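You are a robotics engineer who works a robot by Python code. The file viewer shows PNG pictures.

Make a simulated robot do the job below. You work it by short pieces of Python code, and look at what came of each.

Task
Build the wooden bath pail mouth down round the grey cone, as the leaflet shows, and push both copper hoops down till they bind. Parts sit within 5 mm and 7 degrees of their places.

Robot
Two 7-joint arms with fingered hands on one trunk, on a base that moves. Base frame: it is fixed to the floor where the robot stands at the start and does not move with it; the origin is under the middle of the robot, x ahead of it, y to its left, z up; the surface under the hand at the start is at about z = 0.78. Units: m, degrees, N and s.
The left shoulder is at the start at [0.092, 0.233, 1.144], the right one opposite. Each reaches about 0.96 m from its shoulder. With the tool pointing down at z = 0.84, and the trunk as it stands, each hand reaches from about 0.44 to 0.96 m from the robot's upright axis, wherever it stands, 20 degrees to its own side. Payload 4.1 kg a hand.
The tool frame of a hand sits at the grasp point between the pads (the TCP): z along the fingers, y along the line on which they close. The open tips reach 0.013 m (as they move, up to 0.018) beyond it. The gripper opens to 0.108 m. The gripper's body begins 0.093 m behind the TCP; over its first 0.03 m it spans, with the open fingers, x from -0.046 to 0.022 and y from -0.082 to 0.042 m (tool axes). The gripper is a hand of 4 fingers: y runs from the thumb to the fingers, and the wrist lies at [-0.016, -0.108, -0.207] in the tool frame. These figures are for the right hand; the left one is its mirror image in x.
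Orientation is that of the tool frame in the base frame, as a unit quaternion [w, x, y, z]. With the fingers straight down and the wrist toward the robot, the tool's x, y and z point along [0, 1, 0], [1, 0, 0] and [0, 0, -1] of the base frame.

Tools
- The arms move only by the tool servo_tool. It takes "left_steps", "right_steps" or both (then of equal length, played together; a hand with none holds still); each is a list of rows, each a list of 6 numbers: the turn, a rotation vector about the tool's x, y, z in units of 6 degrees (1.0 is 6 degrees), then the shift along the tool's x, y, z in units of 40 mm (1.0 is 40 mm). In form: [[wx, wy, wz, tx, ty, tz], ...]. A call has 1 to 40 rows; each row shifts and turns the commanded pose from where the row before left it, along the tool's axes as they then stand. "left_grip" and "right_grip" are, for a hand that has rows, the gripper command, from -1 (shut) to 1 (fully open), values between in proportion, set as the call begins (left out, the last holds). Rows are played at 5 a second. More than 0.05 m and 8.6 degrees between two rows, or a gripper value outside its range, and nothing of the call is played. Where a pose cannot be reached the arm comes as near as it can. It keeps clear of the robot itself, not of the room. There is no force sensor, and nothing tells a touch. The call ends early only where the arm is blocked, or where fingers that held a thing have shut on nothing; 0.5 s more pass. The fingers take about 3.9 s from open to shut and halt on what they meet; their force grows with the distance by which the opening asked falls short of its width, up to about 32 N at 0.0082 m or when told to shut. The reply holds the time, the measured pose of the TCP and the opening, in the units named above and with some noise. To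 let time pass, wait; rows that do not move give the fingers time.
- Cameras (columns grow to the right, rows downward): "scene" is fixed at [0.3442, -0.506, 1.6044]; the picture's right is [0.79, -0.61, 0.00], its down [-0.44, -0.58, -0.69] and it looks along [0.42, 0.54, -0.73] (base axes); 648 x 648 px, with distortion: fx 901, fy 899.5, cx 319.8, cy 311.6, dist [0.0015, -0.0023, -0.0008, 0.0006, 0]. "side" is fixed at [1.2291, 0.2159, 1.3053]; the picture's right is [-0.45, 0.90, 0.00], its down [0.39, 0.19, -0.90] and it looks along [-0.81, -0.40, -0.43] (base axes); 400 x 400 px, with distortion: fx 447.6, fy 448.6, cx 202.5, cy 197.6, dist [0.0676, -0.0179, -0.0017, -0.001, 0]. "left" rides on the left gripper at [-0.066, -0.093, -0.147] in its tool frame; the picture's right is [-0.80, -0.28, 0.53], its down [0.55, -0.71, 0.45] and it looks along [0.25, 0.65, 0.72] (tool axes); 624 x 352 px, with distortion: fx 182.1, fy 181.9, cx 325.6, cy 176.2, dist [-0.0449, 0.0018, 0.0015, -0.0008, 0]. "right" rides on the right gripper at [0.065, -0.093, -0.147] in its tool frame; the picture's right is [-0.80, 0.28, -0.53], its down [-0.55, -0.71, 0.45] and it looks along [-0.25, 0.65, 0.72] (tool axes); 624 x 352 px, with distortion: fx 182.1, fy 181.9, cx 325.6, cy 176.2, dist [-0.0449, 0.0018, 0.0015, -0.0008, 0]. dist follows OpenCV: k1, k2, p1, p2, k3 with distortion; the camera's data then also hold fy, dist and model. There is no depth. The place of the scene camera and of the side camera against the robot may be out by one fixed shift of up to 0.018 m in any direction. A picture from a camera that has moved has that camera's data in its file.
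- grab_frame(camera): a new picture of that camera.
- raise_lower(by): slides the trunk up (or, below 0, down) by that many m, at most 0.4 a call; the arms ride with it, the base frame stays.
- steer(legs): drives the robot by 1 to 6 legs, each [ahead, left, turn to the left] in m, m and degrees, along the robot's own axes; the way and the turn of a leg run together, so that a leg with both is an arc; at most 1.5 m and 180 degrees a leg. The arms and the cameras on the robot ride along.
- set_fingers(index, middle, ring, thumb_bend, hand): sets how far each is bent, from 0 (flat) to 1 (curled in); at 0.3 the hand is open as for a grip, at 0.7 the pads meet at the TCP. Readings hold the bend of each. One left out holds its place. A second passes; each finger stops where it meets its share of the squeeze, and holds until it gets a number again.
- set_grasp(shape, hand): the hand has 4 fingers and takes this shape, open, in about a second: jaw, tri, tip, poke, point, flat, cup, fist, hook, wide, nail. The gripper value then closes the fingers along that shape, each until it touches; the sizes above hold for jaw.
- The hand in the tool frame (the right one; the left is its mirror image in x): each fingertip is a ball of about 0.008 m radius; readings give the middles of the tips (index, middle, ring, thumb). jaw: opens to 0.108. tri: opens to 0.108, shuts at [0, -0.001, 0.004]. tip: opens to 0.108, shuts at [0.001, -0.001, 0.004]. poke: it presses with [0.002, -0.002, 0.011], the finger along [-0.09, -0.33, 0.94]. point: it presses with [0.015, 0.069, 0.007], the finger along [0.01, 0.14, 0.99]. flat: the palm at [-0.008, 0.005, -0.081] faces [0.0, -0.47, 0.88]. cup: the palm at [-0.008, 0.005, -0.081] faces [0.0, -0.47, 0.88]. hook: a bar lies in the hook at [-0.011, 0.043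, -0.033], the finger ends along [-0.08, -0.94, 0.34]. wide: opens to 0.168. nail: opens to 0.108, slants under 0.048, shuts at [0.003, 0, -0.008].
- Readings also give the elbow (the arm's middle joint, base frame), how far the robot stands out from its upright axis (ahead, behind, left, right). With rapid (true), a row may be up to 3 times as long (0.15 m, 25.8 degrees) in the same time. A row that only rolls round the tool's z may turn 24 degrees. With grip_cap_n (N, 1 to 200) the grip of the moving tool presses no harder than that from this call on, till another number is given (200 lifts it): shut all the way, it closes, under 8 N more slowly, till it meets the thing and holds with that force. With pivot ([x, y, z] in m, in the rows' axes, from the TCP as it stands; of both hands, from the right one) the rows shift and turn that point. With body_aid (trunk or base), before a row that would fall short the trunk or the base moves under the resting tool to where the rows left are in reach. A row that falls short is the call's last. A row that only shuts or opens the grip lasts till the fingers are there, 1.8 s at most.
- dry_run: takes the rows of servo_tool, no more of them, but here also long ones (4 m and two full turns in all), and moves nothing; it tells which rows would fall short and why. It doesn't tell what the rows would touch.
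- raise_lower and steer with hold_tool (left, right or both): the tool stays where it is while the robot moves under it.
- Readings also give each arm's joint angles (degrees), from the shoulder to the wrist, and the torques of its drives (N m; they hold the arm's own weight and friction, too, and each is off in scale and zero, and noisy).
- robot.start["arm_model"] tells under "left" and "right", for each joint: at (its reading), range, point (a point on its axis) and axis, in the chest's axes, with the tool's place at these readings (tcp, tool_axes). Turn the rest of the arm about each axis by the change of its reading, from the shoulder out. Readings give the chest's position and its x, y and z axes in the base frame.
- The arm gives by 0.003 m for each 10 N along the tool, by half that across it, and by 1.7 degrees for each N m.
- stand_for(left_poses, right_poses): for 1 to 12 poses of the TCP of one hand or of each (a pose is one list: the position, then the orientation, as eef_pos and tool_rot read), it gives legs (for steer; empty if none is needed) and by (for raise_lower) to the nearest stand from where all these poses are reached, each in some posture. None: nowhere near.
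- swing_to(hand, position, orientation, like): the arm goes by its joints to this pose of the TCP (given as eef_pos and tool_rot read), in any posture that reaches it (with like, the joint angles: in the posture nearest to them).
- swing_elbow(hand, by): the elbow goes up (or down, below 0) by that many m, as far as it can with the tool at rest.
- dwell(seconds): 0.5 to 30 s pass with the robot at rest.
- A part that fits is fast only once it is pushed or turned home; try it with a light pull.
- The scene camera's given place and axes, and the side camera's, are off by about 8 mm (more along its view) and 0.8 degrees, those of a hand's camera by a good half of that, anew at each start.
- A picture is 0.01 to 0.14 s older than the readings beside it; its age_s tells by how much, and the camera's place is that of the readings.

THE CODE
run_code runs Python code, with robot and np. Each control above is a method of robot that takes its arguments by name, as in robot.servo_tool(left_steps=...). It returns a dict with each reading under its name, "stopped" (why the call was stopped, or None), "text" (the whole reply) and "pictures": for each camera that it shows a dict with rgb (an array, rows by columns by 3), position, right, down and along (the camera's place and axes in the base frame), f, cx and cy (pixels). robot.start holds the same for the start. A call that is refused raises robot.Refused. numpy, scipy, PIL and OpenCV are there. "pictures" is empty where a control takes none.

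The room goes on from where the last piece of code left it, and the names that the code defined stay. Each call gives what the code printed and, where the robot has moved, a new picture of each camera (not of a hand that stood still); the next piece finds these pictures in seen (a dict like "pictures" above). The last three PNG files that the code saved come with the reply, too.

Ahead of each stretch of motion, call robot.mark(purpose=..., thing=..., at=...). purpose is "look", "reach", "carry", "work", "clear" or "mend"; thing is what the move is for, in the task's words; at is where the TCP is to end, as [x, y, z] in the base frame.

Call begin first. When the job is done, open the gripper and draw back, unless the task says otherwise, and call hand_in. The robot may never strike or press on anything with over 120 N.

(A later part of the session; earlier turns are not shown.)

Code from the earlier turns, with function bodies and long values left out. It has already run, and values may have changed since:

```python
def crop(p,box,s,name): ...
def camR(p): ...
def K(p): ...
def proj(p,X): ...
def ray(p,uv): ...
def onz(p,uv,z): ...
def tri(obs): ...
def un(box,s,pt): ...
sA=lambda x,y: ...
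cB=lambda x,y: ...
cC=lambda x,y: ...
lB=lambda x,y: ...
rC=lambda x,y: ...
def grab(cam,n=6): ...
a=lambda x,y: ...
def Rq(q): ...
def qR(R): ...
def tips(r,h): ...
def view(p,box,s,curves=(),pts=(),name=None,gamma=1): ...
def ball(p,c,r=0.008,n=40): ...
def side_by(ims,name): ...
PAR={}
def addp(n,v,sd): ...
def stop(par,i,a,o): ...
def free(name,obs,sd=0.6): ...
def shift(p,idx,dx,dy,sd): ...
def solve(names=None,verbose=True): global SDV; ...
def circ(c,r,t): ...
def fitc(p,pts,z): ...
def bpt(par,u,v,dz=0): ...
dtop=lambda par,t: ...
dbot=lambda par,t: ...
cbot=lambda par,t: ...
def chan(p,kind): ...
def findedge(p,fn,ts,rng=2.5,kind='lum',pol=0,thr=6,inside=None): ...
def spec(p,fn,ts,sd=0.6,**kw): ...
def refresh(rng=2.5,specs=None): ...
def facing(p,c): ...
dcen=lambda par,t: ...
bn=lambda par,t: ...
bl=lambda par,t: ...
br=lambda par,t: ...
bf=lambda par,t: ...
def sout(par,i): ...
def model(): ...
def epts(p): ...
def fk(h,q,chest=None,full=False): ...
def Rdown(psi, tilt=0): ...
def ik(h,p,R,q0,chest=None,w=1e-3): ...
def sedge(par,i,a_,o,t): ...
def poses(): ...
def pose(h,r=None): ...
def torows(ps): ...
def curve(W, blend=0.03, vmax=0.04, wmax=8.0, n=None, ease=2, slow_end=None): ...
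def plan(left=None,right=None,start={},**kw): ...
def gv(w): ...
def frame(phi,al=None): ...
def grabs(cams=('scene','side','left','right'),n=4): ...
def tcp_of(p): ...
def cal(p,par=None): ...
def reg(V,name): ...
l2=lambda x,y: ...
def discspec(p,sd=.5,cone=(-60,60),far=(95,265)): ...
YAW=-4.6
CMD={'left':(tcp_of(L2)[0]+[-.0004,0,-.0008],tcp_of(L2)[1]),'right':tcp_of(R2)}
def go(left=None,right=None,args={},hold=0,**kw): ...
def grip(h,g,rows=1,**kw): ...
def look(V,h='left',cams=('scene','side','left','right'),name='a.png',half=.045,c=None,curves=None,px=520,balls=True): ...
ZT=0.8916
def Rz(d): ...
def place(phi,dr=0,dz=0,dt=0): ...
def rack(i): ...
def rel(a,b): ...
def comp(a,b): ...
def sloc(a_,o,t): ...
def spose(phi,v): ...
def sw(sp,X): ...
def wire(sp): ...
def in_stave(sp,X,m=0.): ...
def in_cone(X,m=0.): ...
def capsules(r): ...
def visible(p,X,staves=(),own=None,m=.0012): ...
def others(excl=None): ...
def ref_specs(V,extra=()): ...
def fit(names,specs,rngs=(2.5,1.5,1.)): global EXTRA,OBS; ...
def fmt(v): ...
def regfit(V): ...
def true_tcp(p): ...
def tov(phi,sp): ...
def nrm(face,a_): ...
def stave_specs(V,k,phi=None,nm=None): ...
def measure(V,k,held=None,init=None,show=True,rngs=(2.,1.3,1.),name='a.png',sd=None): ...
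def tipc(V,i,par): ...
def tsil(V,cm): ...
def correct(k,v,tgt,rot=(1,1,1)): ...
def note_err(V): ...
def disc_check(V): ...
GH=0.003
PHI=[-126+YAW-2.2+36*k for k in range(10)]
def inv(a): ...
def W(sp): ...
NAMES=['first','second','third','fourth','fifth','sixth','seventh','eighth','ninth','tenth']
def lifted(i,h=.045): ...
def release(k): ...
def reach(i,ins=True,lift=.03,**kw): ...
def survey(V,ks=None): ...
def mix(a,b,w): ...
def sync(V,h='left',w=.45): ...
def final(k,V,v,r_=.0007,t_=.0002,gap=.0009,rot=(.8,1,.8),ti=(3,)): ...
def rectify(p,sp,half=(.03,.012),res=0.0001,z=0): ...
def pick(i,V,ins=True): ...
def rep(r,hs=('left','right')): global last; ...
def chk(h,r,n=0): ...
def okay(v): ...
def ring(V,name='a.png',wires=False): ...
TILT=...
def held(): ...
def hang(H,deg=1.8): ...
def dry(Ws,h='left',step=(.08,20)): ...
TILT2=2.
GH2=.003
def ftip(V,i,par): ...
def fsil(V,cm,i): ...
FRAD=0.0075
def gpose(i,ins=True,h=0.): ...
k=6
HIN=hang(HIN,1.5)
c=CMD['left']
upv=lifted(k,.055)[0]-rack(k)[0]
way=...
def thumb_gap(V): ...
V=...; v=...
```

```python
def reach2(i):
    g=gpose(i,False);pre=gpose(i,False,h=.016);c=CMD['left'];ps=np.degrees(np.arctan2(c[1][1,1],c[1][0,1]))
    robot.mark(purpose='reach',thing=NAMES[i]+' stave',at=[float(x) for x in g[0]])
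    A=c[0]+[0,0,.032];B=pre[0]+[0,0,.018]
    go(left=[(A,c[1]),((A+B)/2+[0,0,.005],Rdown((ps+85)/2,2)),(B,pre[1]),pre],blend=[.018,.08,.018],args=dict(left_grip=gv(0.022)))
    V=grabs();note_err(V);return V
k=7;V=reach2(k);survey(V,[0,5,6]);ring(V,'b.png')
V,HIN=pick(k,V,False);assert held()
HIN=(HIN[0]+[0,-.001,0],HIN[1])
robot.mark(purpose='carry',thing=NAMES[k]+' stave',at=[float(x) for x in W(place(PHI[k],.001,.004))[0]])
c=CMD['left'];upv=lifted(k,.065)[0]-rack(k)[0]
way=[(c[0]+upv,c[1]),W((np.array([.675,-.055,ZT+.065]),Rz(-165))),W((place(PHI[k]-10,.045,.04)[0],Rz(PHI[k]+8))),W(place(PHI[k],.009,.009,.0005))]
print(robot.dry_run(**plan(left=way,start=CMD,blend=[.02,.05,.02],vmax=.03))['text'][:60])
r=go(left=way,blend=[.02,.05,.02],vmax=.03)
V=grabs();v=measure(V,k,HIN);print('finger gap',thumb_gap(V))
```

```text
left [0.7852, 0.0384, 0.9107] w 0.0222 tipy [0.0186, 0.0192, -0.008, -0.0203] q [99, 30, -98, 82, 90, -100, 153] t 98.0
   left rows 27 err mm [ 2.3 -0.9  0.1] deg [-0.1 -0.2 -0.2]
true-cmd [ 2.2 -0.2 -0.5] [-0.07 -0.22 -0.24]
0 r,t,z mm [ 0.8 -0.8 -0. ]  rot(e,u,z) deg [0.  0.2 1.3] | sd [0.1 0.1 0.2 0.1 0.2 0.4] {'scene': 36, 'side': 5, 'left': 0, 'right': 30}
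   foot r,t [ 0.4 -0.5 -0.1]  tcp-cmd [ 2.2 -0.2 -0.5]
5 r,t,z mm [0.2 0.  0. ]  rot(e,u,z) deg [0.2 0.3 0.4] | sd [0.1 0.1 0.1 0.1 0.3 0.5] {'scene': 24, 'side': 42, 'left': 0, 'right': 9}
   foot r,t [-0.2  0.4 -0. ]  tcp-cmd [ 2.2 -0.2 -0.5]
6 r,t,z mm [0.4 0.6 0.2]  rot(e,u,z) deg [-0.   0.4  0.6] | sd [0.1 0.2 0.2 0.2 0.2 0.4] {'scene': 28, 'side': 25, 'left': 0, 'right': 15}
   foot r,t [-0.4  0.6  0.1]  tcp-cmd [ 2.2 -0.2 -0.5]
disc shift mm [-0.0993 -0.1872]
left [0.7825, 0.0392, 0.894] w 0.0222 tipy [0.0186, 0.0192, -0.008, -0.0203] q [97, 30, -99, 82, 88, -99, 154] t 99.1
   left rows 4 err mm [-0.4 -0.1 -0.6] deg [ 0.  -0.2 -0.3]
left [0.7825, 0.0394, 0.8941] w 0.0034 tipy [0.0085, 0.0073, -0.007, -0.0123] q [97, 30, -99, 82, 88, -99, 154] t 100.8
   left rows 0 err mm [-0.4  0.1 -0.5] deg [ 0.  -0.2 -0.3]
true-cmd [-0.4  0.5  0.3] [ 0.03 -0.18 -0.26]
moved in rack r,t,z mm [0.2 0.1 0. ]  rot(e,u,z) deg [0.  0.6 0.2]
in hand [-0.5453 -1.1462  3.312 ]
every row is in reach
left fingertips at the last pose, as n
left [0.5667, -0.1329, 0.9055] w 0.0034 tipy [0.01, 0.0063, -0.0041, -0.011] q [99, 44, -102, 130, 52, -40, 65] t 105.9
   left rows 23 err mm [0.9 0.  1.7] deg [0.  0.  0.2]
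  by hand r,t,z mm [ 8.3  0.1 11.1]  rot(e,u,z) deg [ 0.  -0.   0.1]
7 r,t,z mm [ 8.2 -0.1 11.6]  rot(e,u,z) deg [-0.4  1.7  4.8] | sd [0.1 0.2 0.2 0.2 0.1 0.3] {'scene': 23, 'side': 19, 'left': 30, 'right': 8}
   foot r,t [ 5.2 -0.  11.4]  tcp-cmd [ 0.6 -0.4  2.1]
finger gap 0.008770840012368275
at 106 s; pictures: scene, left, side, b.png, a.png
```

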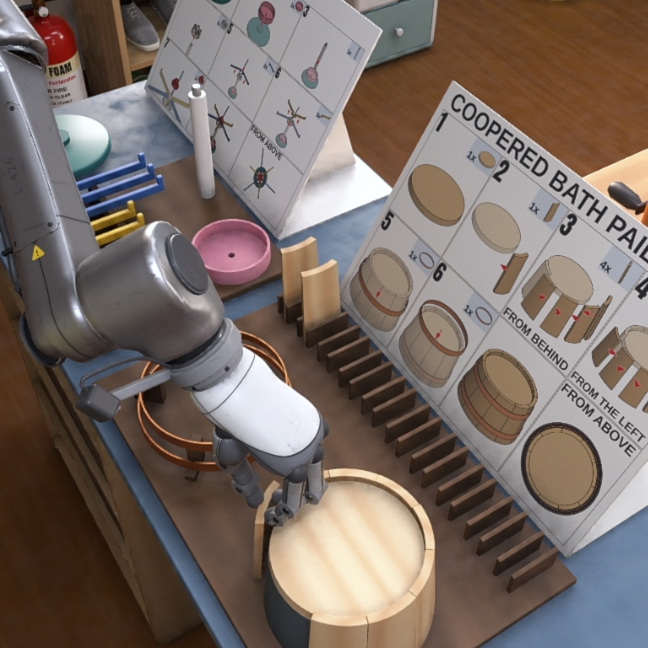

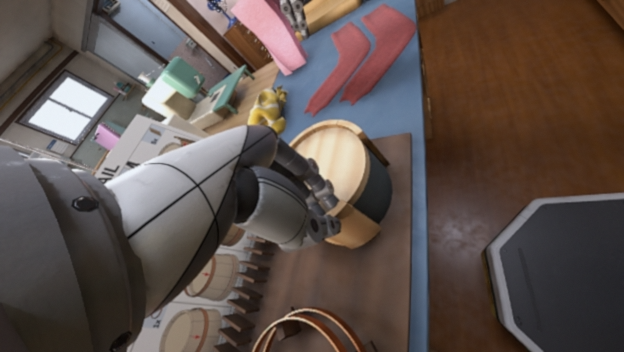

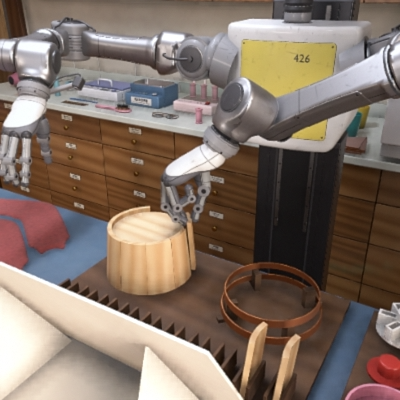

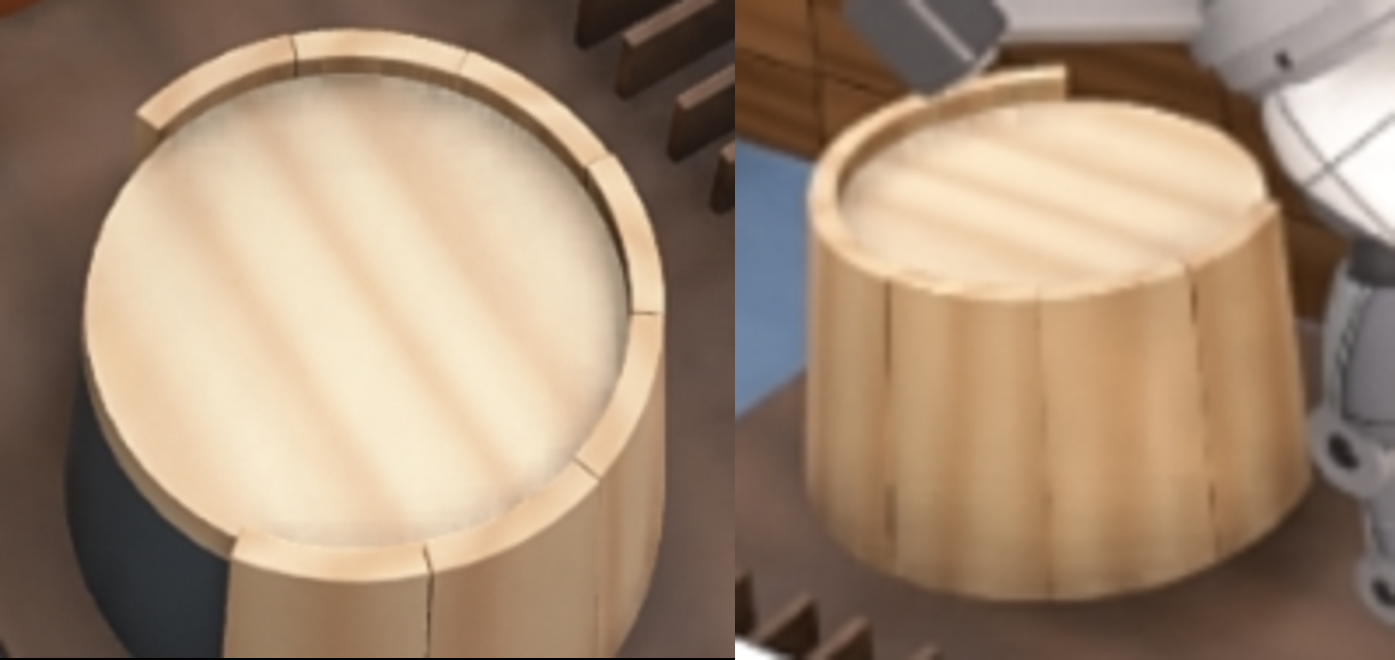

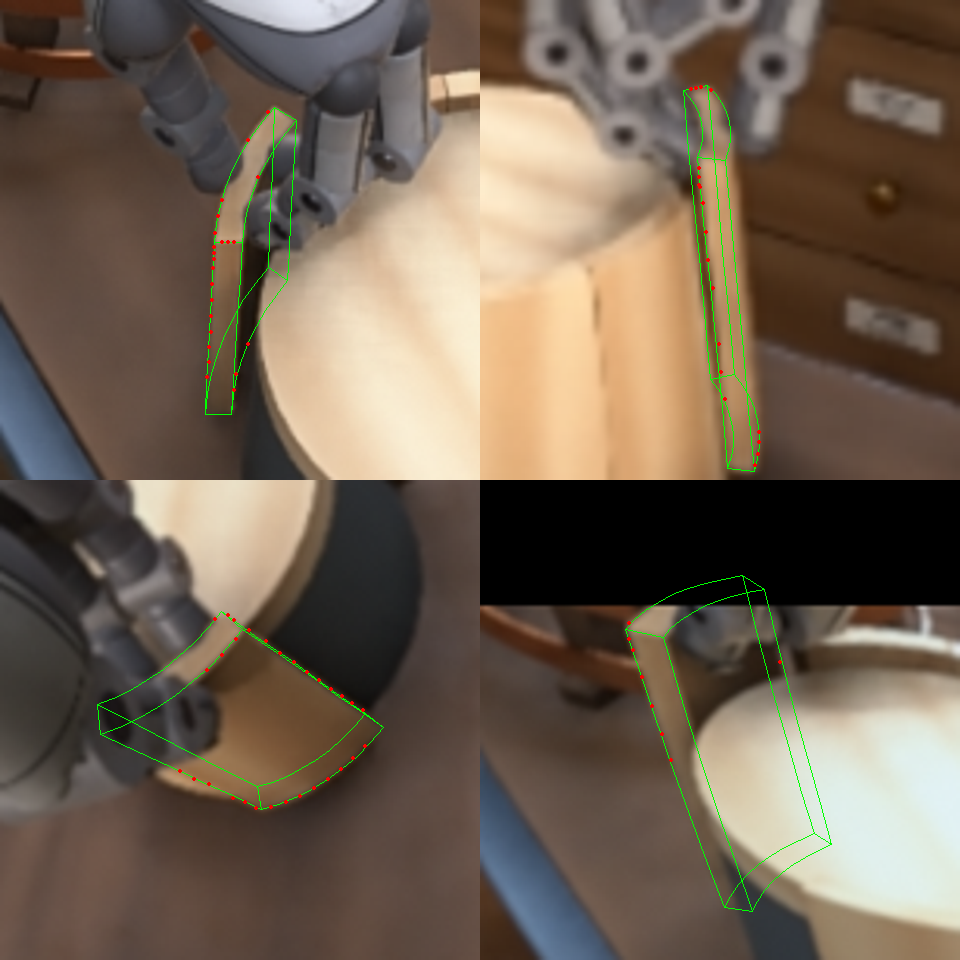

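```python
V,v=final(k,V,v,r_=.0005,t_=-0.0003,rot=(.8,1,1),ti=(0,1),gap=.0011)
if okay(v): V,v=release(k)
```

```text
left [0.5706, -0.139, 0.8977] w 0.0034 tipy [0.01, 0.0063, -0.0041, -0.011] q [101, 42, -104, 127, 58, -36, 58] t 107.4
   left rows 5 err mm [ 0.4  1.2 -0.8] deg [-0.2 -0.1 -0.1]
  by hand r,t,z mm [0.3 0.2 4.6]  rot(e,u,z) deg [-0.1  0.2 -0.1]
7 r,t,z mm [0.7 0.1 4.8]  rot(e,u,z) deg [0.5 0.3 0.3] | sd [0.1 0.2 0.2 0.2 0.1 0.3] {'scene': 22, 'side': 11, 'left': 32, 'right': 8}
   foot r,t [0.2 0.9 4.8]  tcp-cmd [-0.3 -0.4  0.3]
thumb gap 0.0014372906610623515
left [0.5705, -0.139, 0.8978] w 0.0172 tipy [0.017, 0.0163, -0.0085, -0.0179] q [101, 43, -104, 127, 58, -36, 58] t 109.0
   left rows 0 err mm [ 0.3  1.2 -0.7] deg [-0.2 -0.1 -0.1]
7 r,t,z mm [0.3 0.6 0.2]  rot(e,u,z) deg [0.  0.4 0.6] | sd [0.1 0.1 0.1 0.1 0.1 0.3] {'scene': 25, 'side': 19, 'left': 33, 'right': 11}
   foot r,t [-0.3  0.7  0.2]  tcp-cmd [-0.3 -0.4  0.4]
at 109 s; pictures: scene, left, side, a.png, b.png
```

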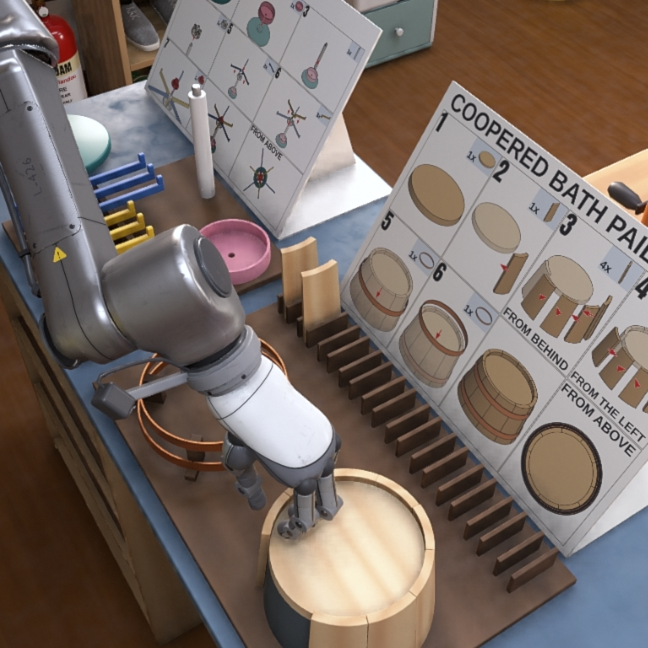

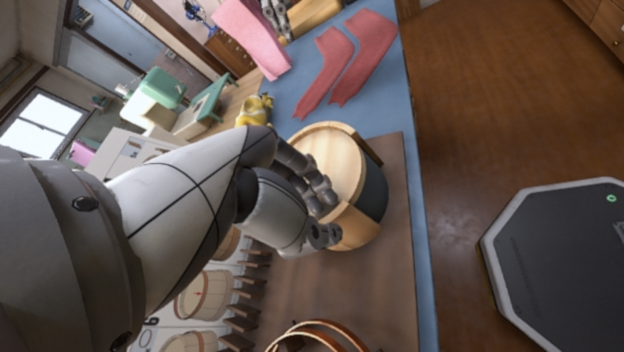

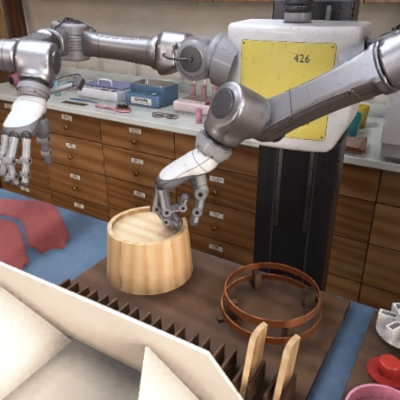

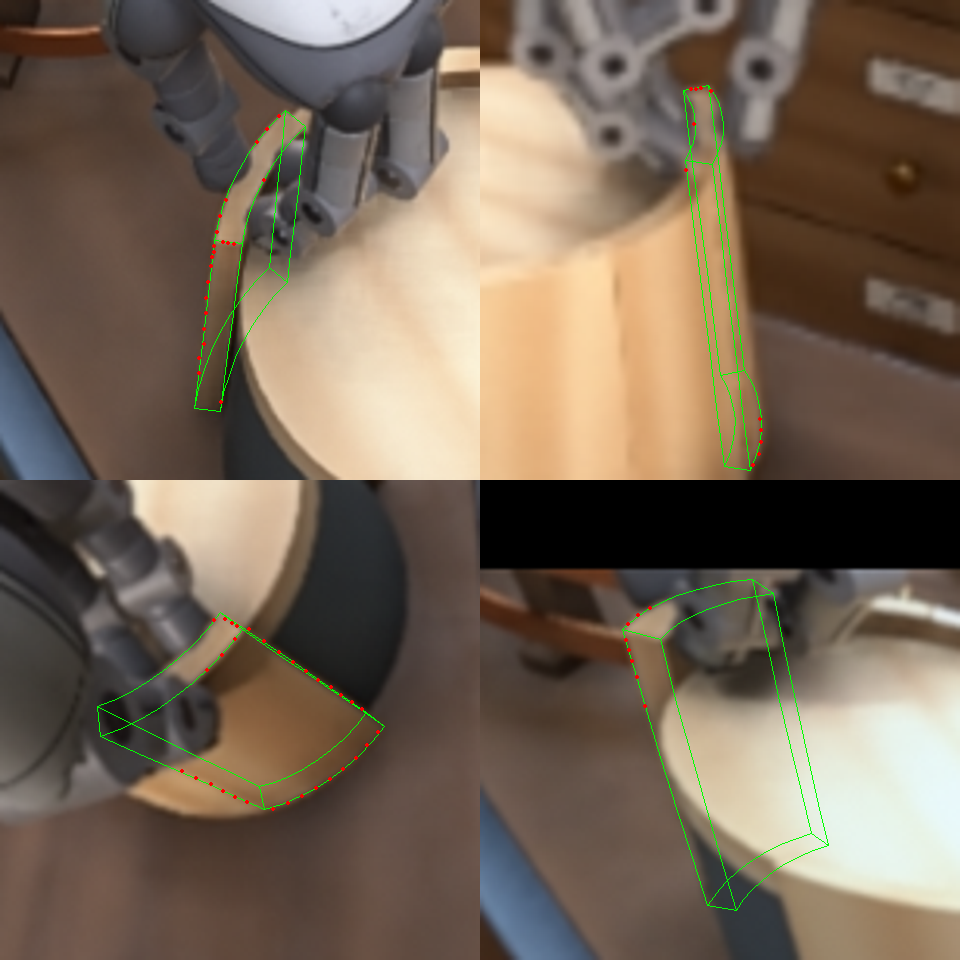

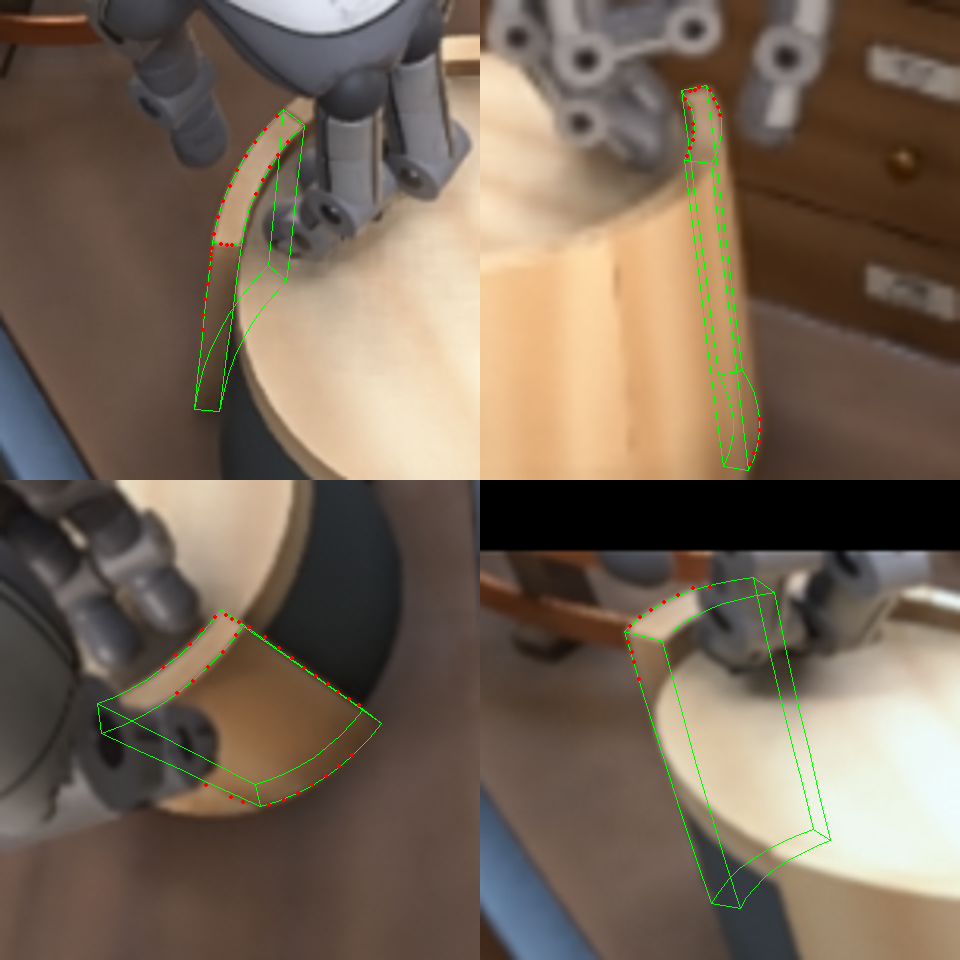

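```python
k=8;V=reach2(k);survey(V,[0,6,7]);ring(V,'b.png')
V,HIN=pick(k,V,False);assert held()
HIN=(HIN[0]+[0,-.001,0],HIN[1]);HIN=comp(hang(HIN,.8),(np.zeros(3),Rz(2)))
robot.mark(purpose='carry',thing=NAMES[k]+' stave',at=[float(x) for x in W(place(PHI[k],.001,.004))[0]])
c=CMD['left'];upv=lifted(k,.072)[0]-rack(k)[0]
way=[(c[0]+upv,c[1]),W((np.array([.555,-.08,ZT+.072]),Rz(-180))),W((place(PHI[k]-5,.035,.03)[0],Rz(PHI[k]+3))),W(place(PHI[k],.009,.009,.001))]
print(robot.dry_run(**plan(left=way,start=CMD,blend=[.025,.04,.018],vmax=.03))['text'][:60])
r=go(left=way,blend=[.025,.04,.018],vmax=.03)
V=grabs();v=measure(V,k,HIN);print('finger gap',thumb_gap(V))
```

```text
left [0.7881, 0.0838, 0.909] w 0.0198 tipy [0.0191, 0.0175, -0.0085, -0.019] q [98, 35, -100, 85, 89, -98, 152] t 114.0
   left rows 23 err mm [ 1.6 -0.2 -1.6] deg [ 0.1  0.  -0.1]
true-cmd [ 1.8 -0.3 -1.7] [-0.   -0.03 -0.04]
0 r,t,z mm [ 0.9 -0.8  0. ]  rot(e,u,z) deg [-0.   0.2  0.9] | sd [0.1 0.1 0.2 0.1 0.2 0.4] {'scene': 36, 'side': 7, 'left': 0, 'right': 32}
   foot r,t [ 0.5 -0.7 -0. ]  tcp-cmd [ 1.8 -0.3 -1.7]
6 r,t,z mm [ 0.6 -0.1  0.2]  rot(e,u,z) deg [0.1 0.2 0.3] | sd [0.1 0.2 0.2 0.2 0.2 0.4] {'scene': 24, 'side': 27, 'left': 0, 'right': 11}
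   foot r,t [0.2 0.1 0.2]  tcp-cmd [ 1.8 -0.3 -1.7]
7 r,t,z mm [0.4 0.7 0.2]  rot(e,u,z) deg [-0.   0.3  0.4] | sd [0.1 0.2 0.1 0.2 0.2 0.3] {'scene': 32, 'side': 18, 'left': 0, 'right': 15}
   foot r,t [-0.2  0.7  0.1]  tcp-cmd [ 1.8 -0.3 -1.7]
disc shift mm [-0.1023 -0.1577]
left [0.7851, 0.0832, 0.8941] w 0.0198 tipy [0.0191, 0.0175, -0.0085, -0.019] q [97, 35, -100, 85, 88, -97, 152] t 115.3
   left rows 4 err mm [-1.4 -0.8 -0.5] deg [ 0.  -0.1 -0.1]
left [0.7848, 0.0832, 0.894] w 0.0013 tipy [0.0105, 0.0097, -0.0066, -0.0097] q [97, 35, -100, 85, 88, -97, 152] t 116.8
   left rows 0 err mm [-1.7 -0.8 -0.6] deg [ 0.  -0.1 -0.2]
true-cmd [-1.4 -0.7 -0.2] [-0.03 -0.03 -0.19]
moved in rack r,t,z mm [ 0.4 -0.2 -0. ]  rot(e,u,z) deg [-0.  -0.   0.7]
in hand [-1.0622 -0.1046  2.8368]
every row is in reach
left fingertips at the last pose, as n
left [0.5328, -0.168, 0.9037] w 0.0019 tipy [0.0099, 0.0087, -0.0037, -0.0097] q [100, 32, -98, 134, 47, -71, 108] t 121.3
   left rows 20 err mm [ 0.3 -0.5  0.3] deg [ 0.  -0.   0.3]
  by hand r,t,z mm [7.7 0.6 9.7]  rot(e,u,z) deg [-0.   0.   0.3]
8 r,t,z mm [ 7.9  1.1 10.1]  rot(e,u,z) deg [ 0.2 -0.3  1.3] | sd [0.1 0.1 0.2 0.2 0.1 0.2] {'scene': 34, 'side': 18, 'left': 31, 'right': 31}
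   foot r,t [ 8.5  1.6 10.2]  tcp-cmd [ 1.4 -0.2  0.7]
finger gap 0.006014630311441227
at 121 s; pictures: scene, left, side, b.png, a.png
```

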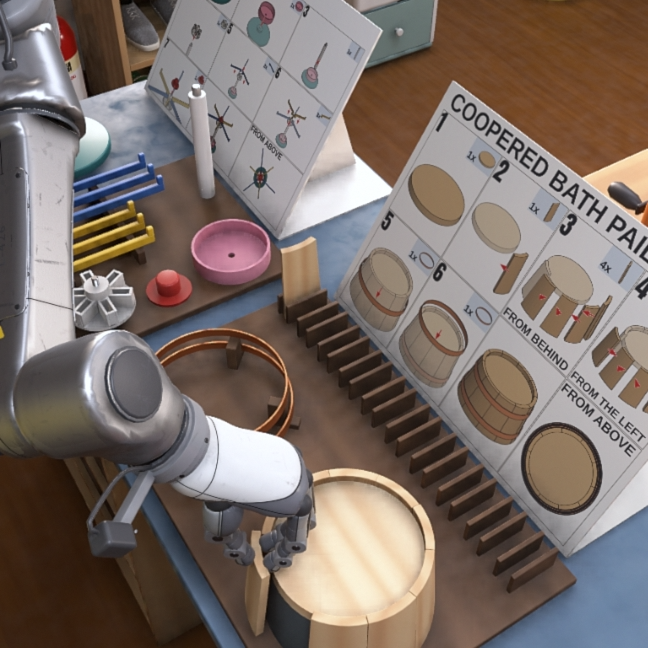

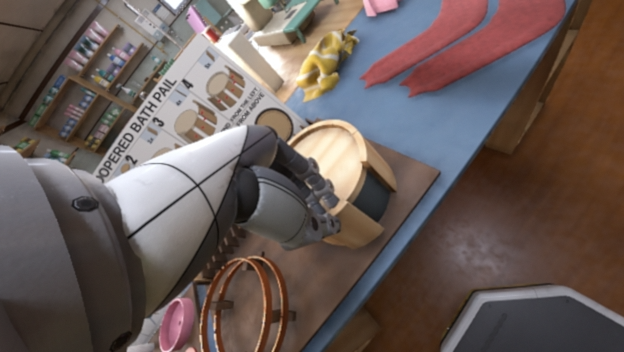

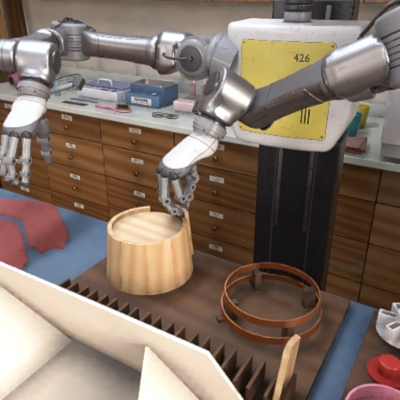

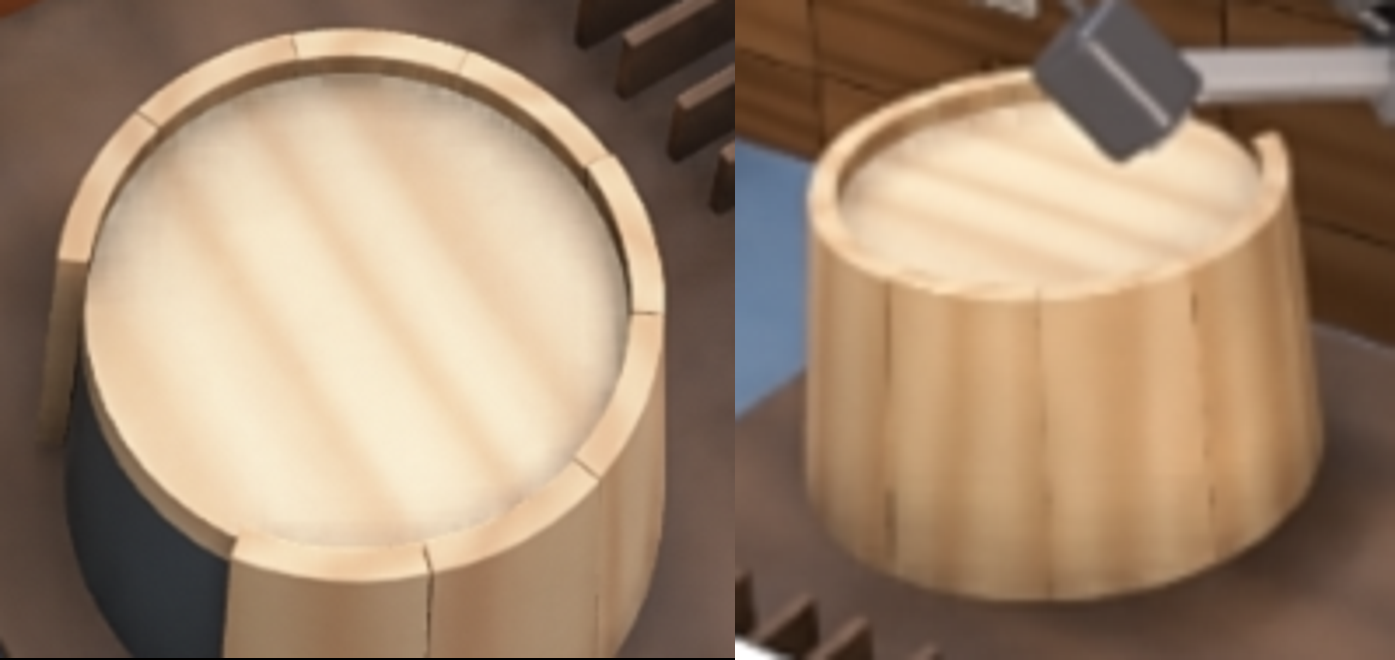

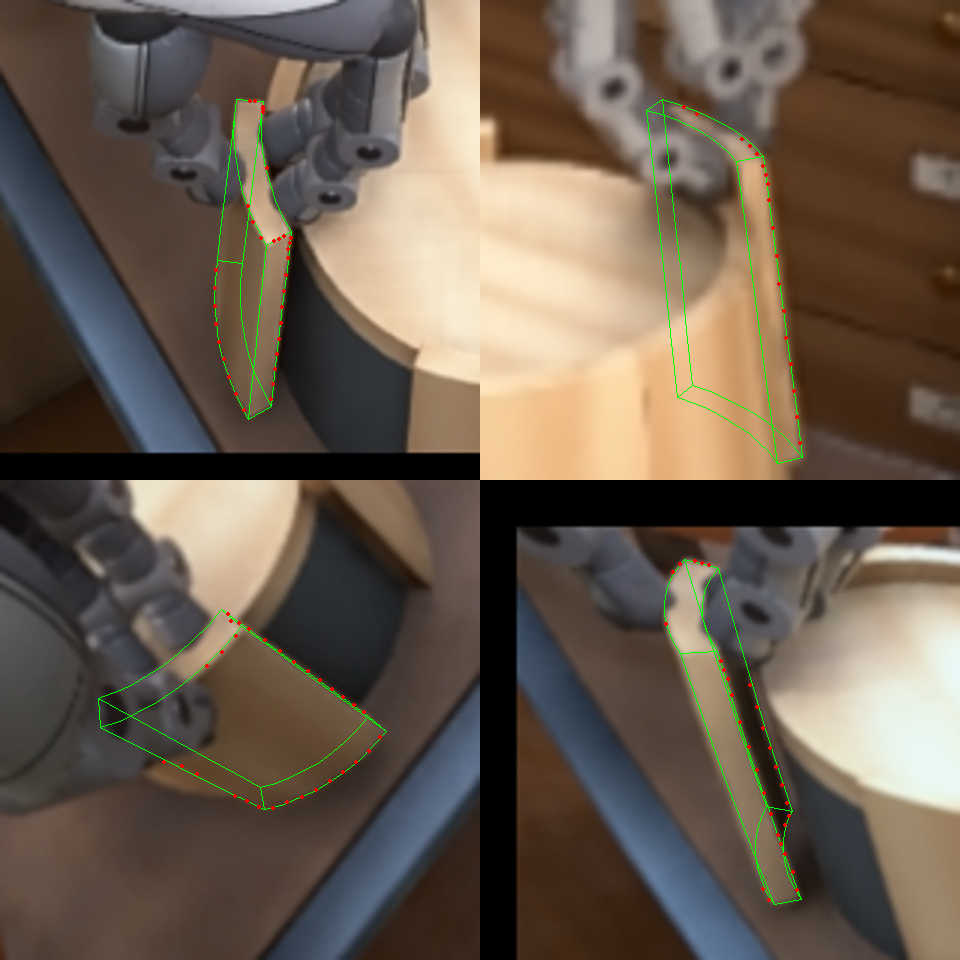

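```python
V,v=final(k,V,v,r_=.0005,t_=-0.0007,rot=(1,1,1),ti=(0,1),gap=.0011)
if okay(v+[0,.0004,0,0,0,0]): V,v=release(k)
```

```text
left [0.54, -0.1685, 0.8995] w 0.0025 tipy [0.0099, 0.0087, -0.0037, -0.01] q [100, 33, -100, 133, 46, -68, 106] t 122.8
   left rows 5 err mm [-1.3  0.7  0.4] deg [-0.1  0.1 -0.2]
  by hand r,t,z mm [ 1.1 -0.5  5.4]  rot(e,u,z) deg [ 0.2 -0.1 -0.2]
8 r,t,z mm [ 1.3 -0.8  5.7]  rot(e,u,z) deg [ 0.5 -0.3 -0.4] | sd [0.1 0.2 0.2 0.2 0.1 0.2] {'scene': 31, 'side': 8, 'left': 28, 'right': 23}
   foot r,t [1.8 0.  5.7]  tcp-cmd [-0.6  0.1  0.3]
thumb gap 0.0013428582448199444
left [0.5404, -0.169, 0.8998] w 0.0177 tipy [0.017, 0.0163, -0.0082, -0.0182] q [100, 33, -100, 133, 46, -68, 106] t 124.2
   left rows 0 err mm [-0.9  0.2  0.7] deg [-0.1  0.1 -0.2]
8 r,t,z mm [0.6 0.2 0.2]  rot(e,u,z) deg [0.2 0.2 0.9] | sd [0.1 0.1 0.1 0.1 0.1 0.2] {'scene': 46, 'side': 9, 'left': 27, 'right': 22}
   foot r,t [0.3 0.7 0.2]  tcp-cmd [-0.1 -0.3  0.4]
at 124 s; pictures: scene, left, side, a.png, b.png
```

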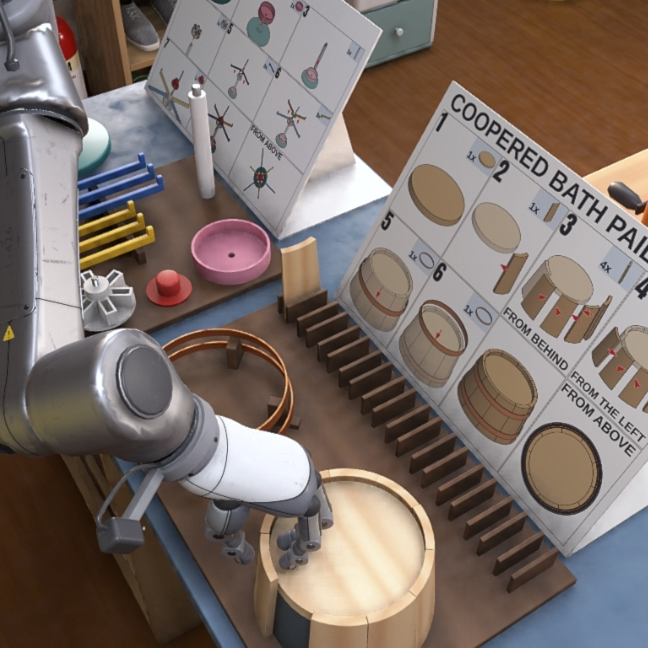

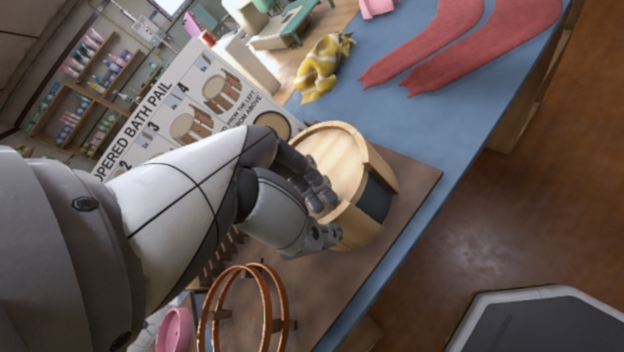

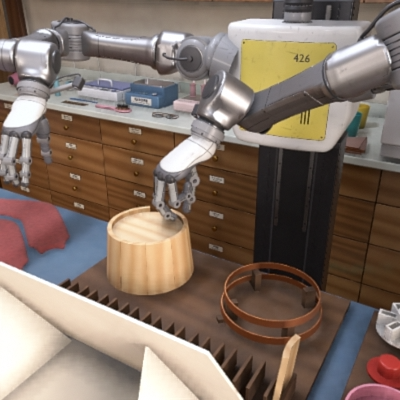

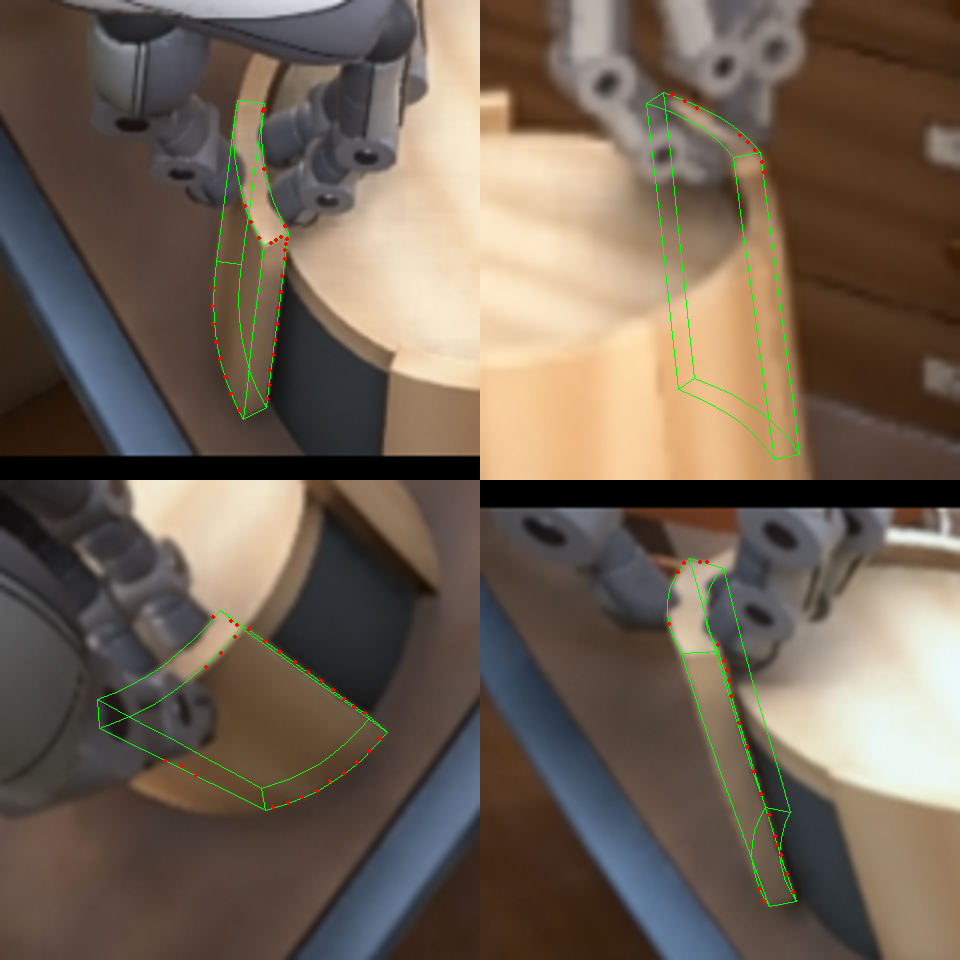

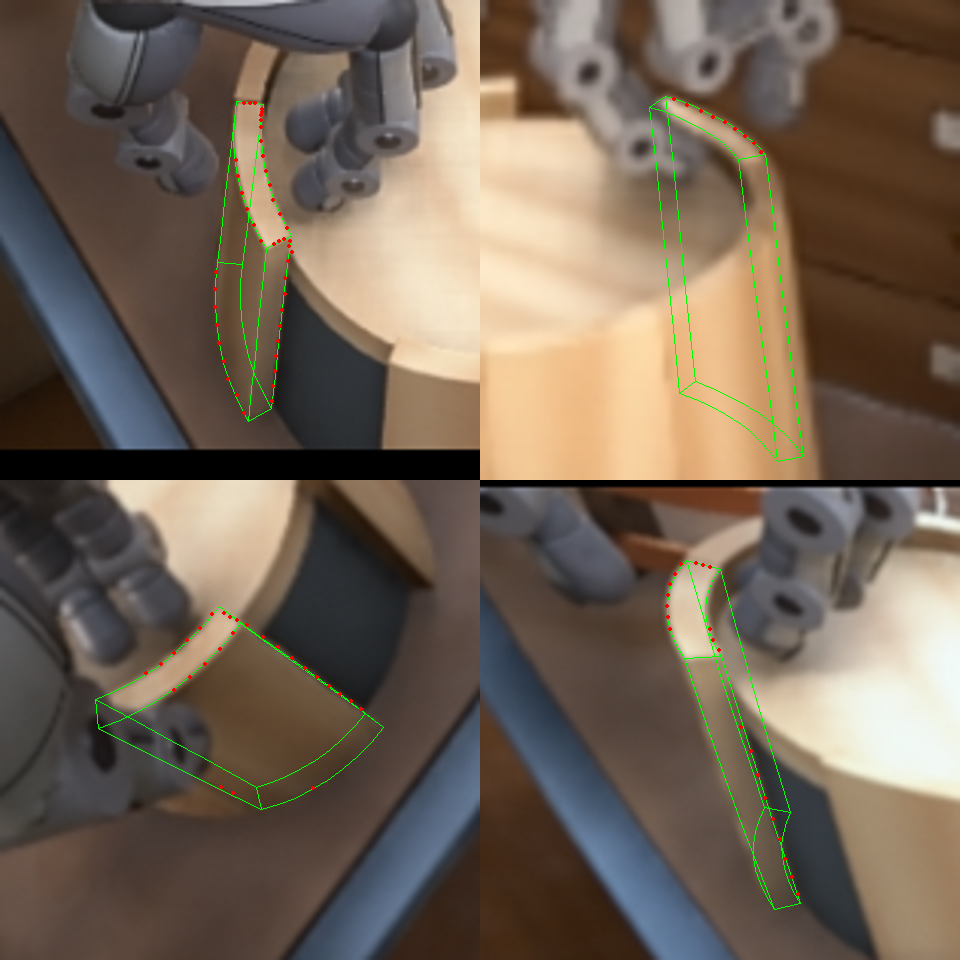

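```python
k=9;V=reach2(k);survey(V,[0,1,7,8]);ring(V,'b.png')
V,HIN=pick(k,V,False);assert held()
HIN=(HIN[0]+[0,-.001,0],HIN[1]);HIN=comp(hang(HIN,.8),(np.zeros(3),Rz(3)))
robot.mark(purpose='carry',thing=NAMES[k]+' stave',at=[float(x) for x in W(place(PHI[k],.001,.004))[0]])
c=CMD['left'];upv=lifted(k,.075)[0]-rack(k)[0]
way=[(c[0]+upv,c[1]),W((np.array([.505,-.10,ZT+.075]),Rz(-165))),W((place(PHI[k]-3,.04,.03)[0],Rz(PHI[k]))),W(place(PHI[k],.012,.009,0))]
print(robot.dry_run(**plan(left=way,start=CMD,blend=[.025,.04,.018],vmax=.033))['text'][:60])
r=go(left=way,blend=[.025,.04,.018],vmax=.033,slow_end=.012)
V=grabs();v=measure(V,k,HIN);print('finger gap',thumb_gap(V))
```

```text
left [0.7895, 0.1285, 0.9098] w 0.0202 tipy [0.0193, 0.0187, -0.0086, -0.0197] q [96, 41, -99, 88, 86, -98, 149] t 128.2
   left rows 18 err mm [-0.2 -0.2 -0.8] deg [0.2 0.  0.1]
true-cmd [ 0.   0.3 -1.6] [0.1  0.06 0.05]
0 r,t,z mm [ 0.9 -0.8  0. ]  rot(e,u,z) deg [-0.1  0.2  1. ] | sd [0.1 0.1 0.2 0.1 0.2 0.4] {'scene': 36, 'side': 12, 'left': 0, 'right': 32}
   foot r,t [ 0.6 -0.7  0. ]  tcp-cmd [ 0.   0.3 -1.6]
1 r,t,z mm [ 0.5 -0.3  0.1]  rot(e,u,z) deg [ 0.1  0.1 -1.3] | sd [0.1 0.2 0.2 0.1 0.2 0.4] {'scene': 27, 'side': 11, 'left': 0, 'right': 9}
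   foot r,t [ 0.3 -0.3  0. ]  tcp-cmd [ 0.   0.3 -1.6]
7 r,t,z mm [1.4 0.7 0.2]  rot(e,u,z) deg [-0.   0.2  0.3] | sd [0.1 0.2 0.2 0.2 0.2 0.4] {'scene': 23, 'side': 5, 'left': 0, 'right': 11}
   foot r,t [1.  0.7 0.2]  tcp-cmd [ 0.   0.3 -1.6]
8 r,t,z mm [ 0.6  0.1 -0. ]  rot(e,u,z) deg [-0.1  0.2  0.9] | sd [0.1 0.2 0.1 0.1 0.1 0.2] {'scene': 46, 'side': 11, 'left': 0, 'right': 26}
   foot r,t [ 0.3  0.1 -0. ]  tcp-cmd [ 0.   0.3 -1.6]
disc shift mm [-0.0897 -0.1484]
left [0.7898, 0.1287, 0.8946] w 0.0202 tipy [0.0193, 0.0187, -0.0086, -0.0197] q [95, 40, -100, 87, 85, -97, 150] t 129.3
   left rows 4 err mm [0.1 0.  0. ] deg [0.3 0.  0.1]
left [0.7898, 0.1284, 0.895] w 0.0025 tipy [0.007, 0.0106, -0.007, -0.0118] q [95, 40, -100, 87, 85, -97, 150] t 130.8
   left rows 0 err mm [ 0.1 -0.3  0.4] deg [ 0.3 -0.1  0.1]
true-cmd [ 0.5  0.  -0.6] [ 0.18 -0.08  0.05]
moved in rack r,t,z mm [ 1.4  0.6 -0. ]  rot(e,u,z) deg [ 0.   0.9 -0.4]
in hand [-0.1695 -2.0197  2.4999]
every row is in reach
left fingertips at the last pose, as n
left [0.5234, -0.2165, 0.9032] w 0.0018 tipy [0.007, 0.0094, -0.0047, -0.0118] q [106, 17, -94, 124, 68, -89, 141] t 135.5
   left rows 21 err mm [-2.3 -1.   0.3] deg [-0.1  0.2 -0. ]
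  by hand r,t,z mm [13.5 -0.2 10.4]  rot(e,u,z) deg [ 0.1 -0.2  0.1]
9 r,t,z mm [13.5  0.9 10. ]  rot(e,u,z) deg [-0.5 -1.9 -3.6] | sd [0.2 0.2 0.3 0.2 0.1 0.3] {'scene': 13, 'side': 9, 'left': 32, 'right': 26}
   foot r,t [16.6 -0.7 10.4]  tcp-cmd [-1.5 -0.1  1.4]
finger gap 0.006212032642530452
at 136 s; pictures: scene, left, side, b.png, a.png
```

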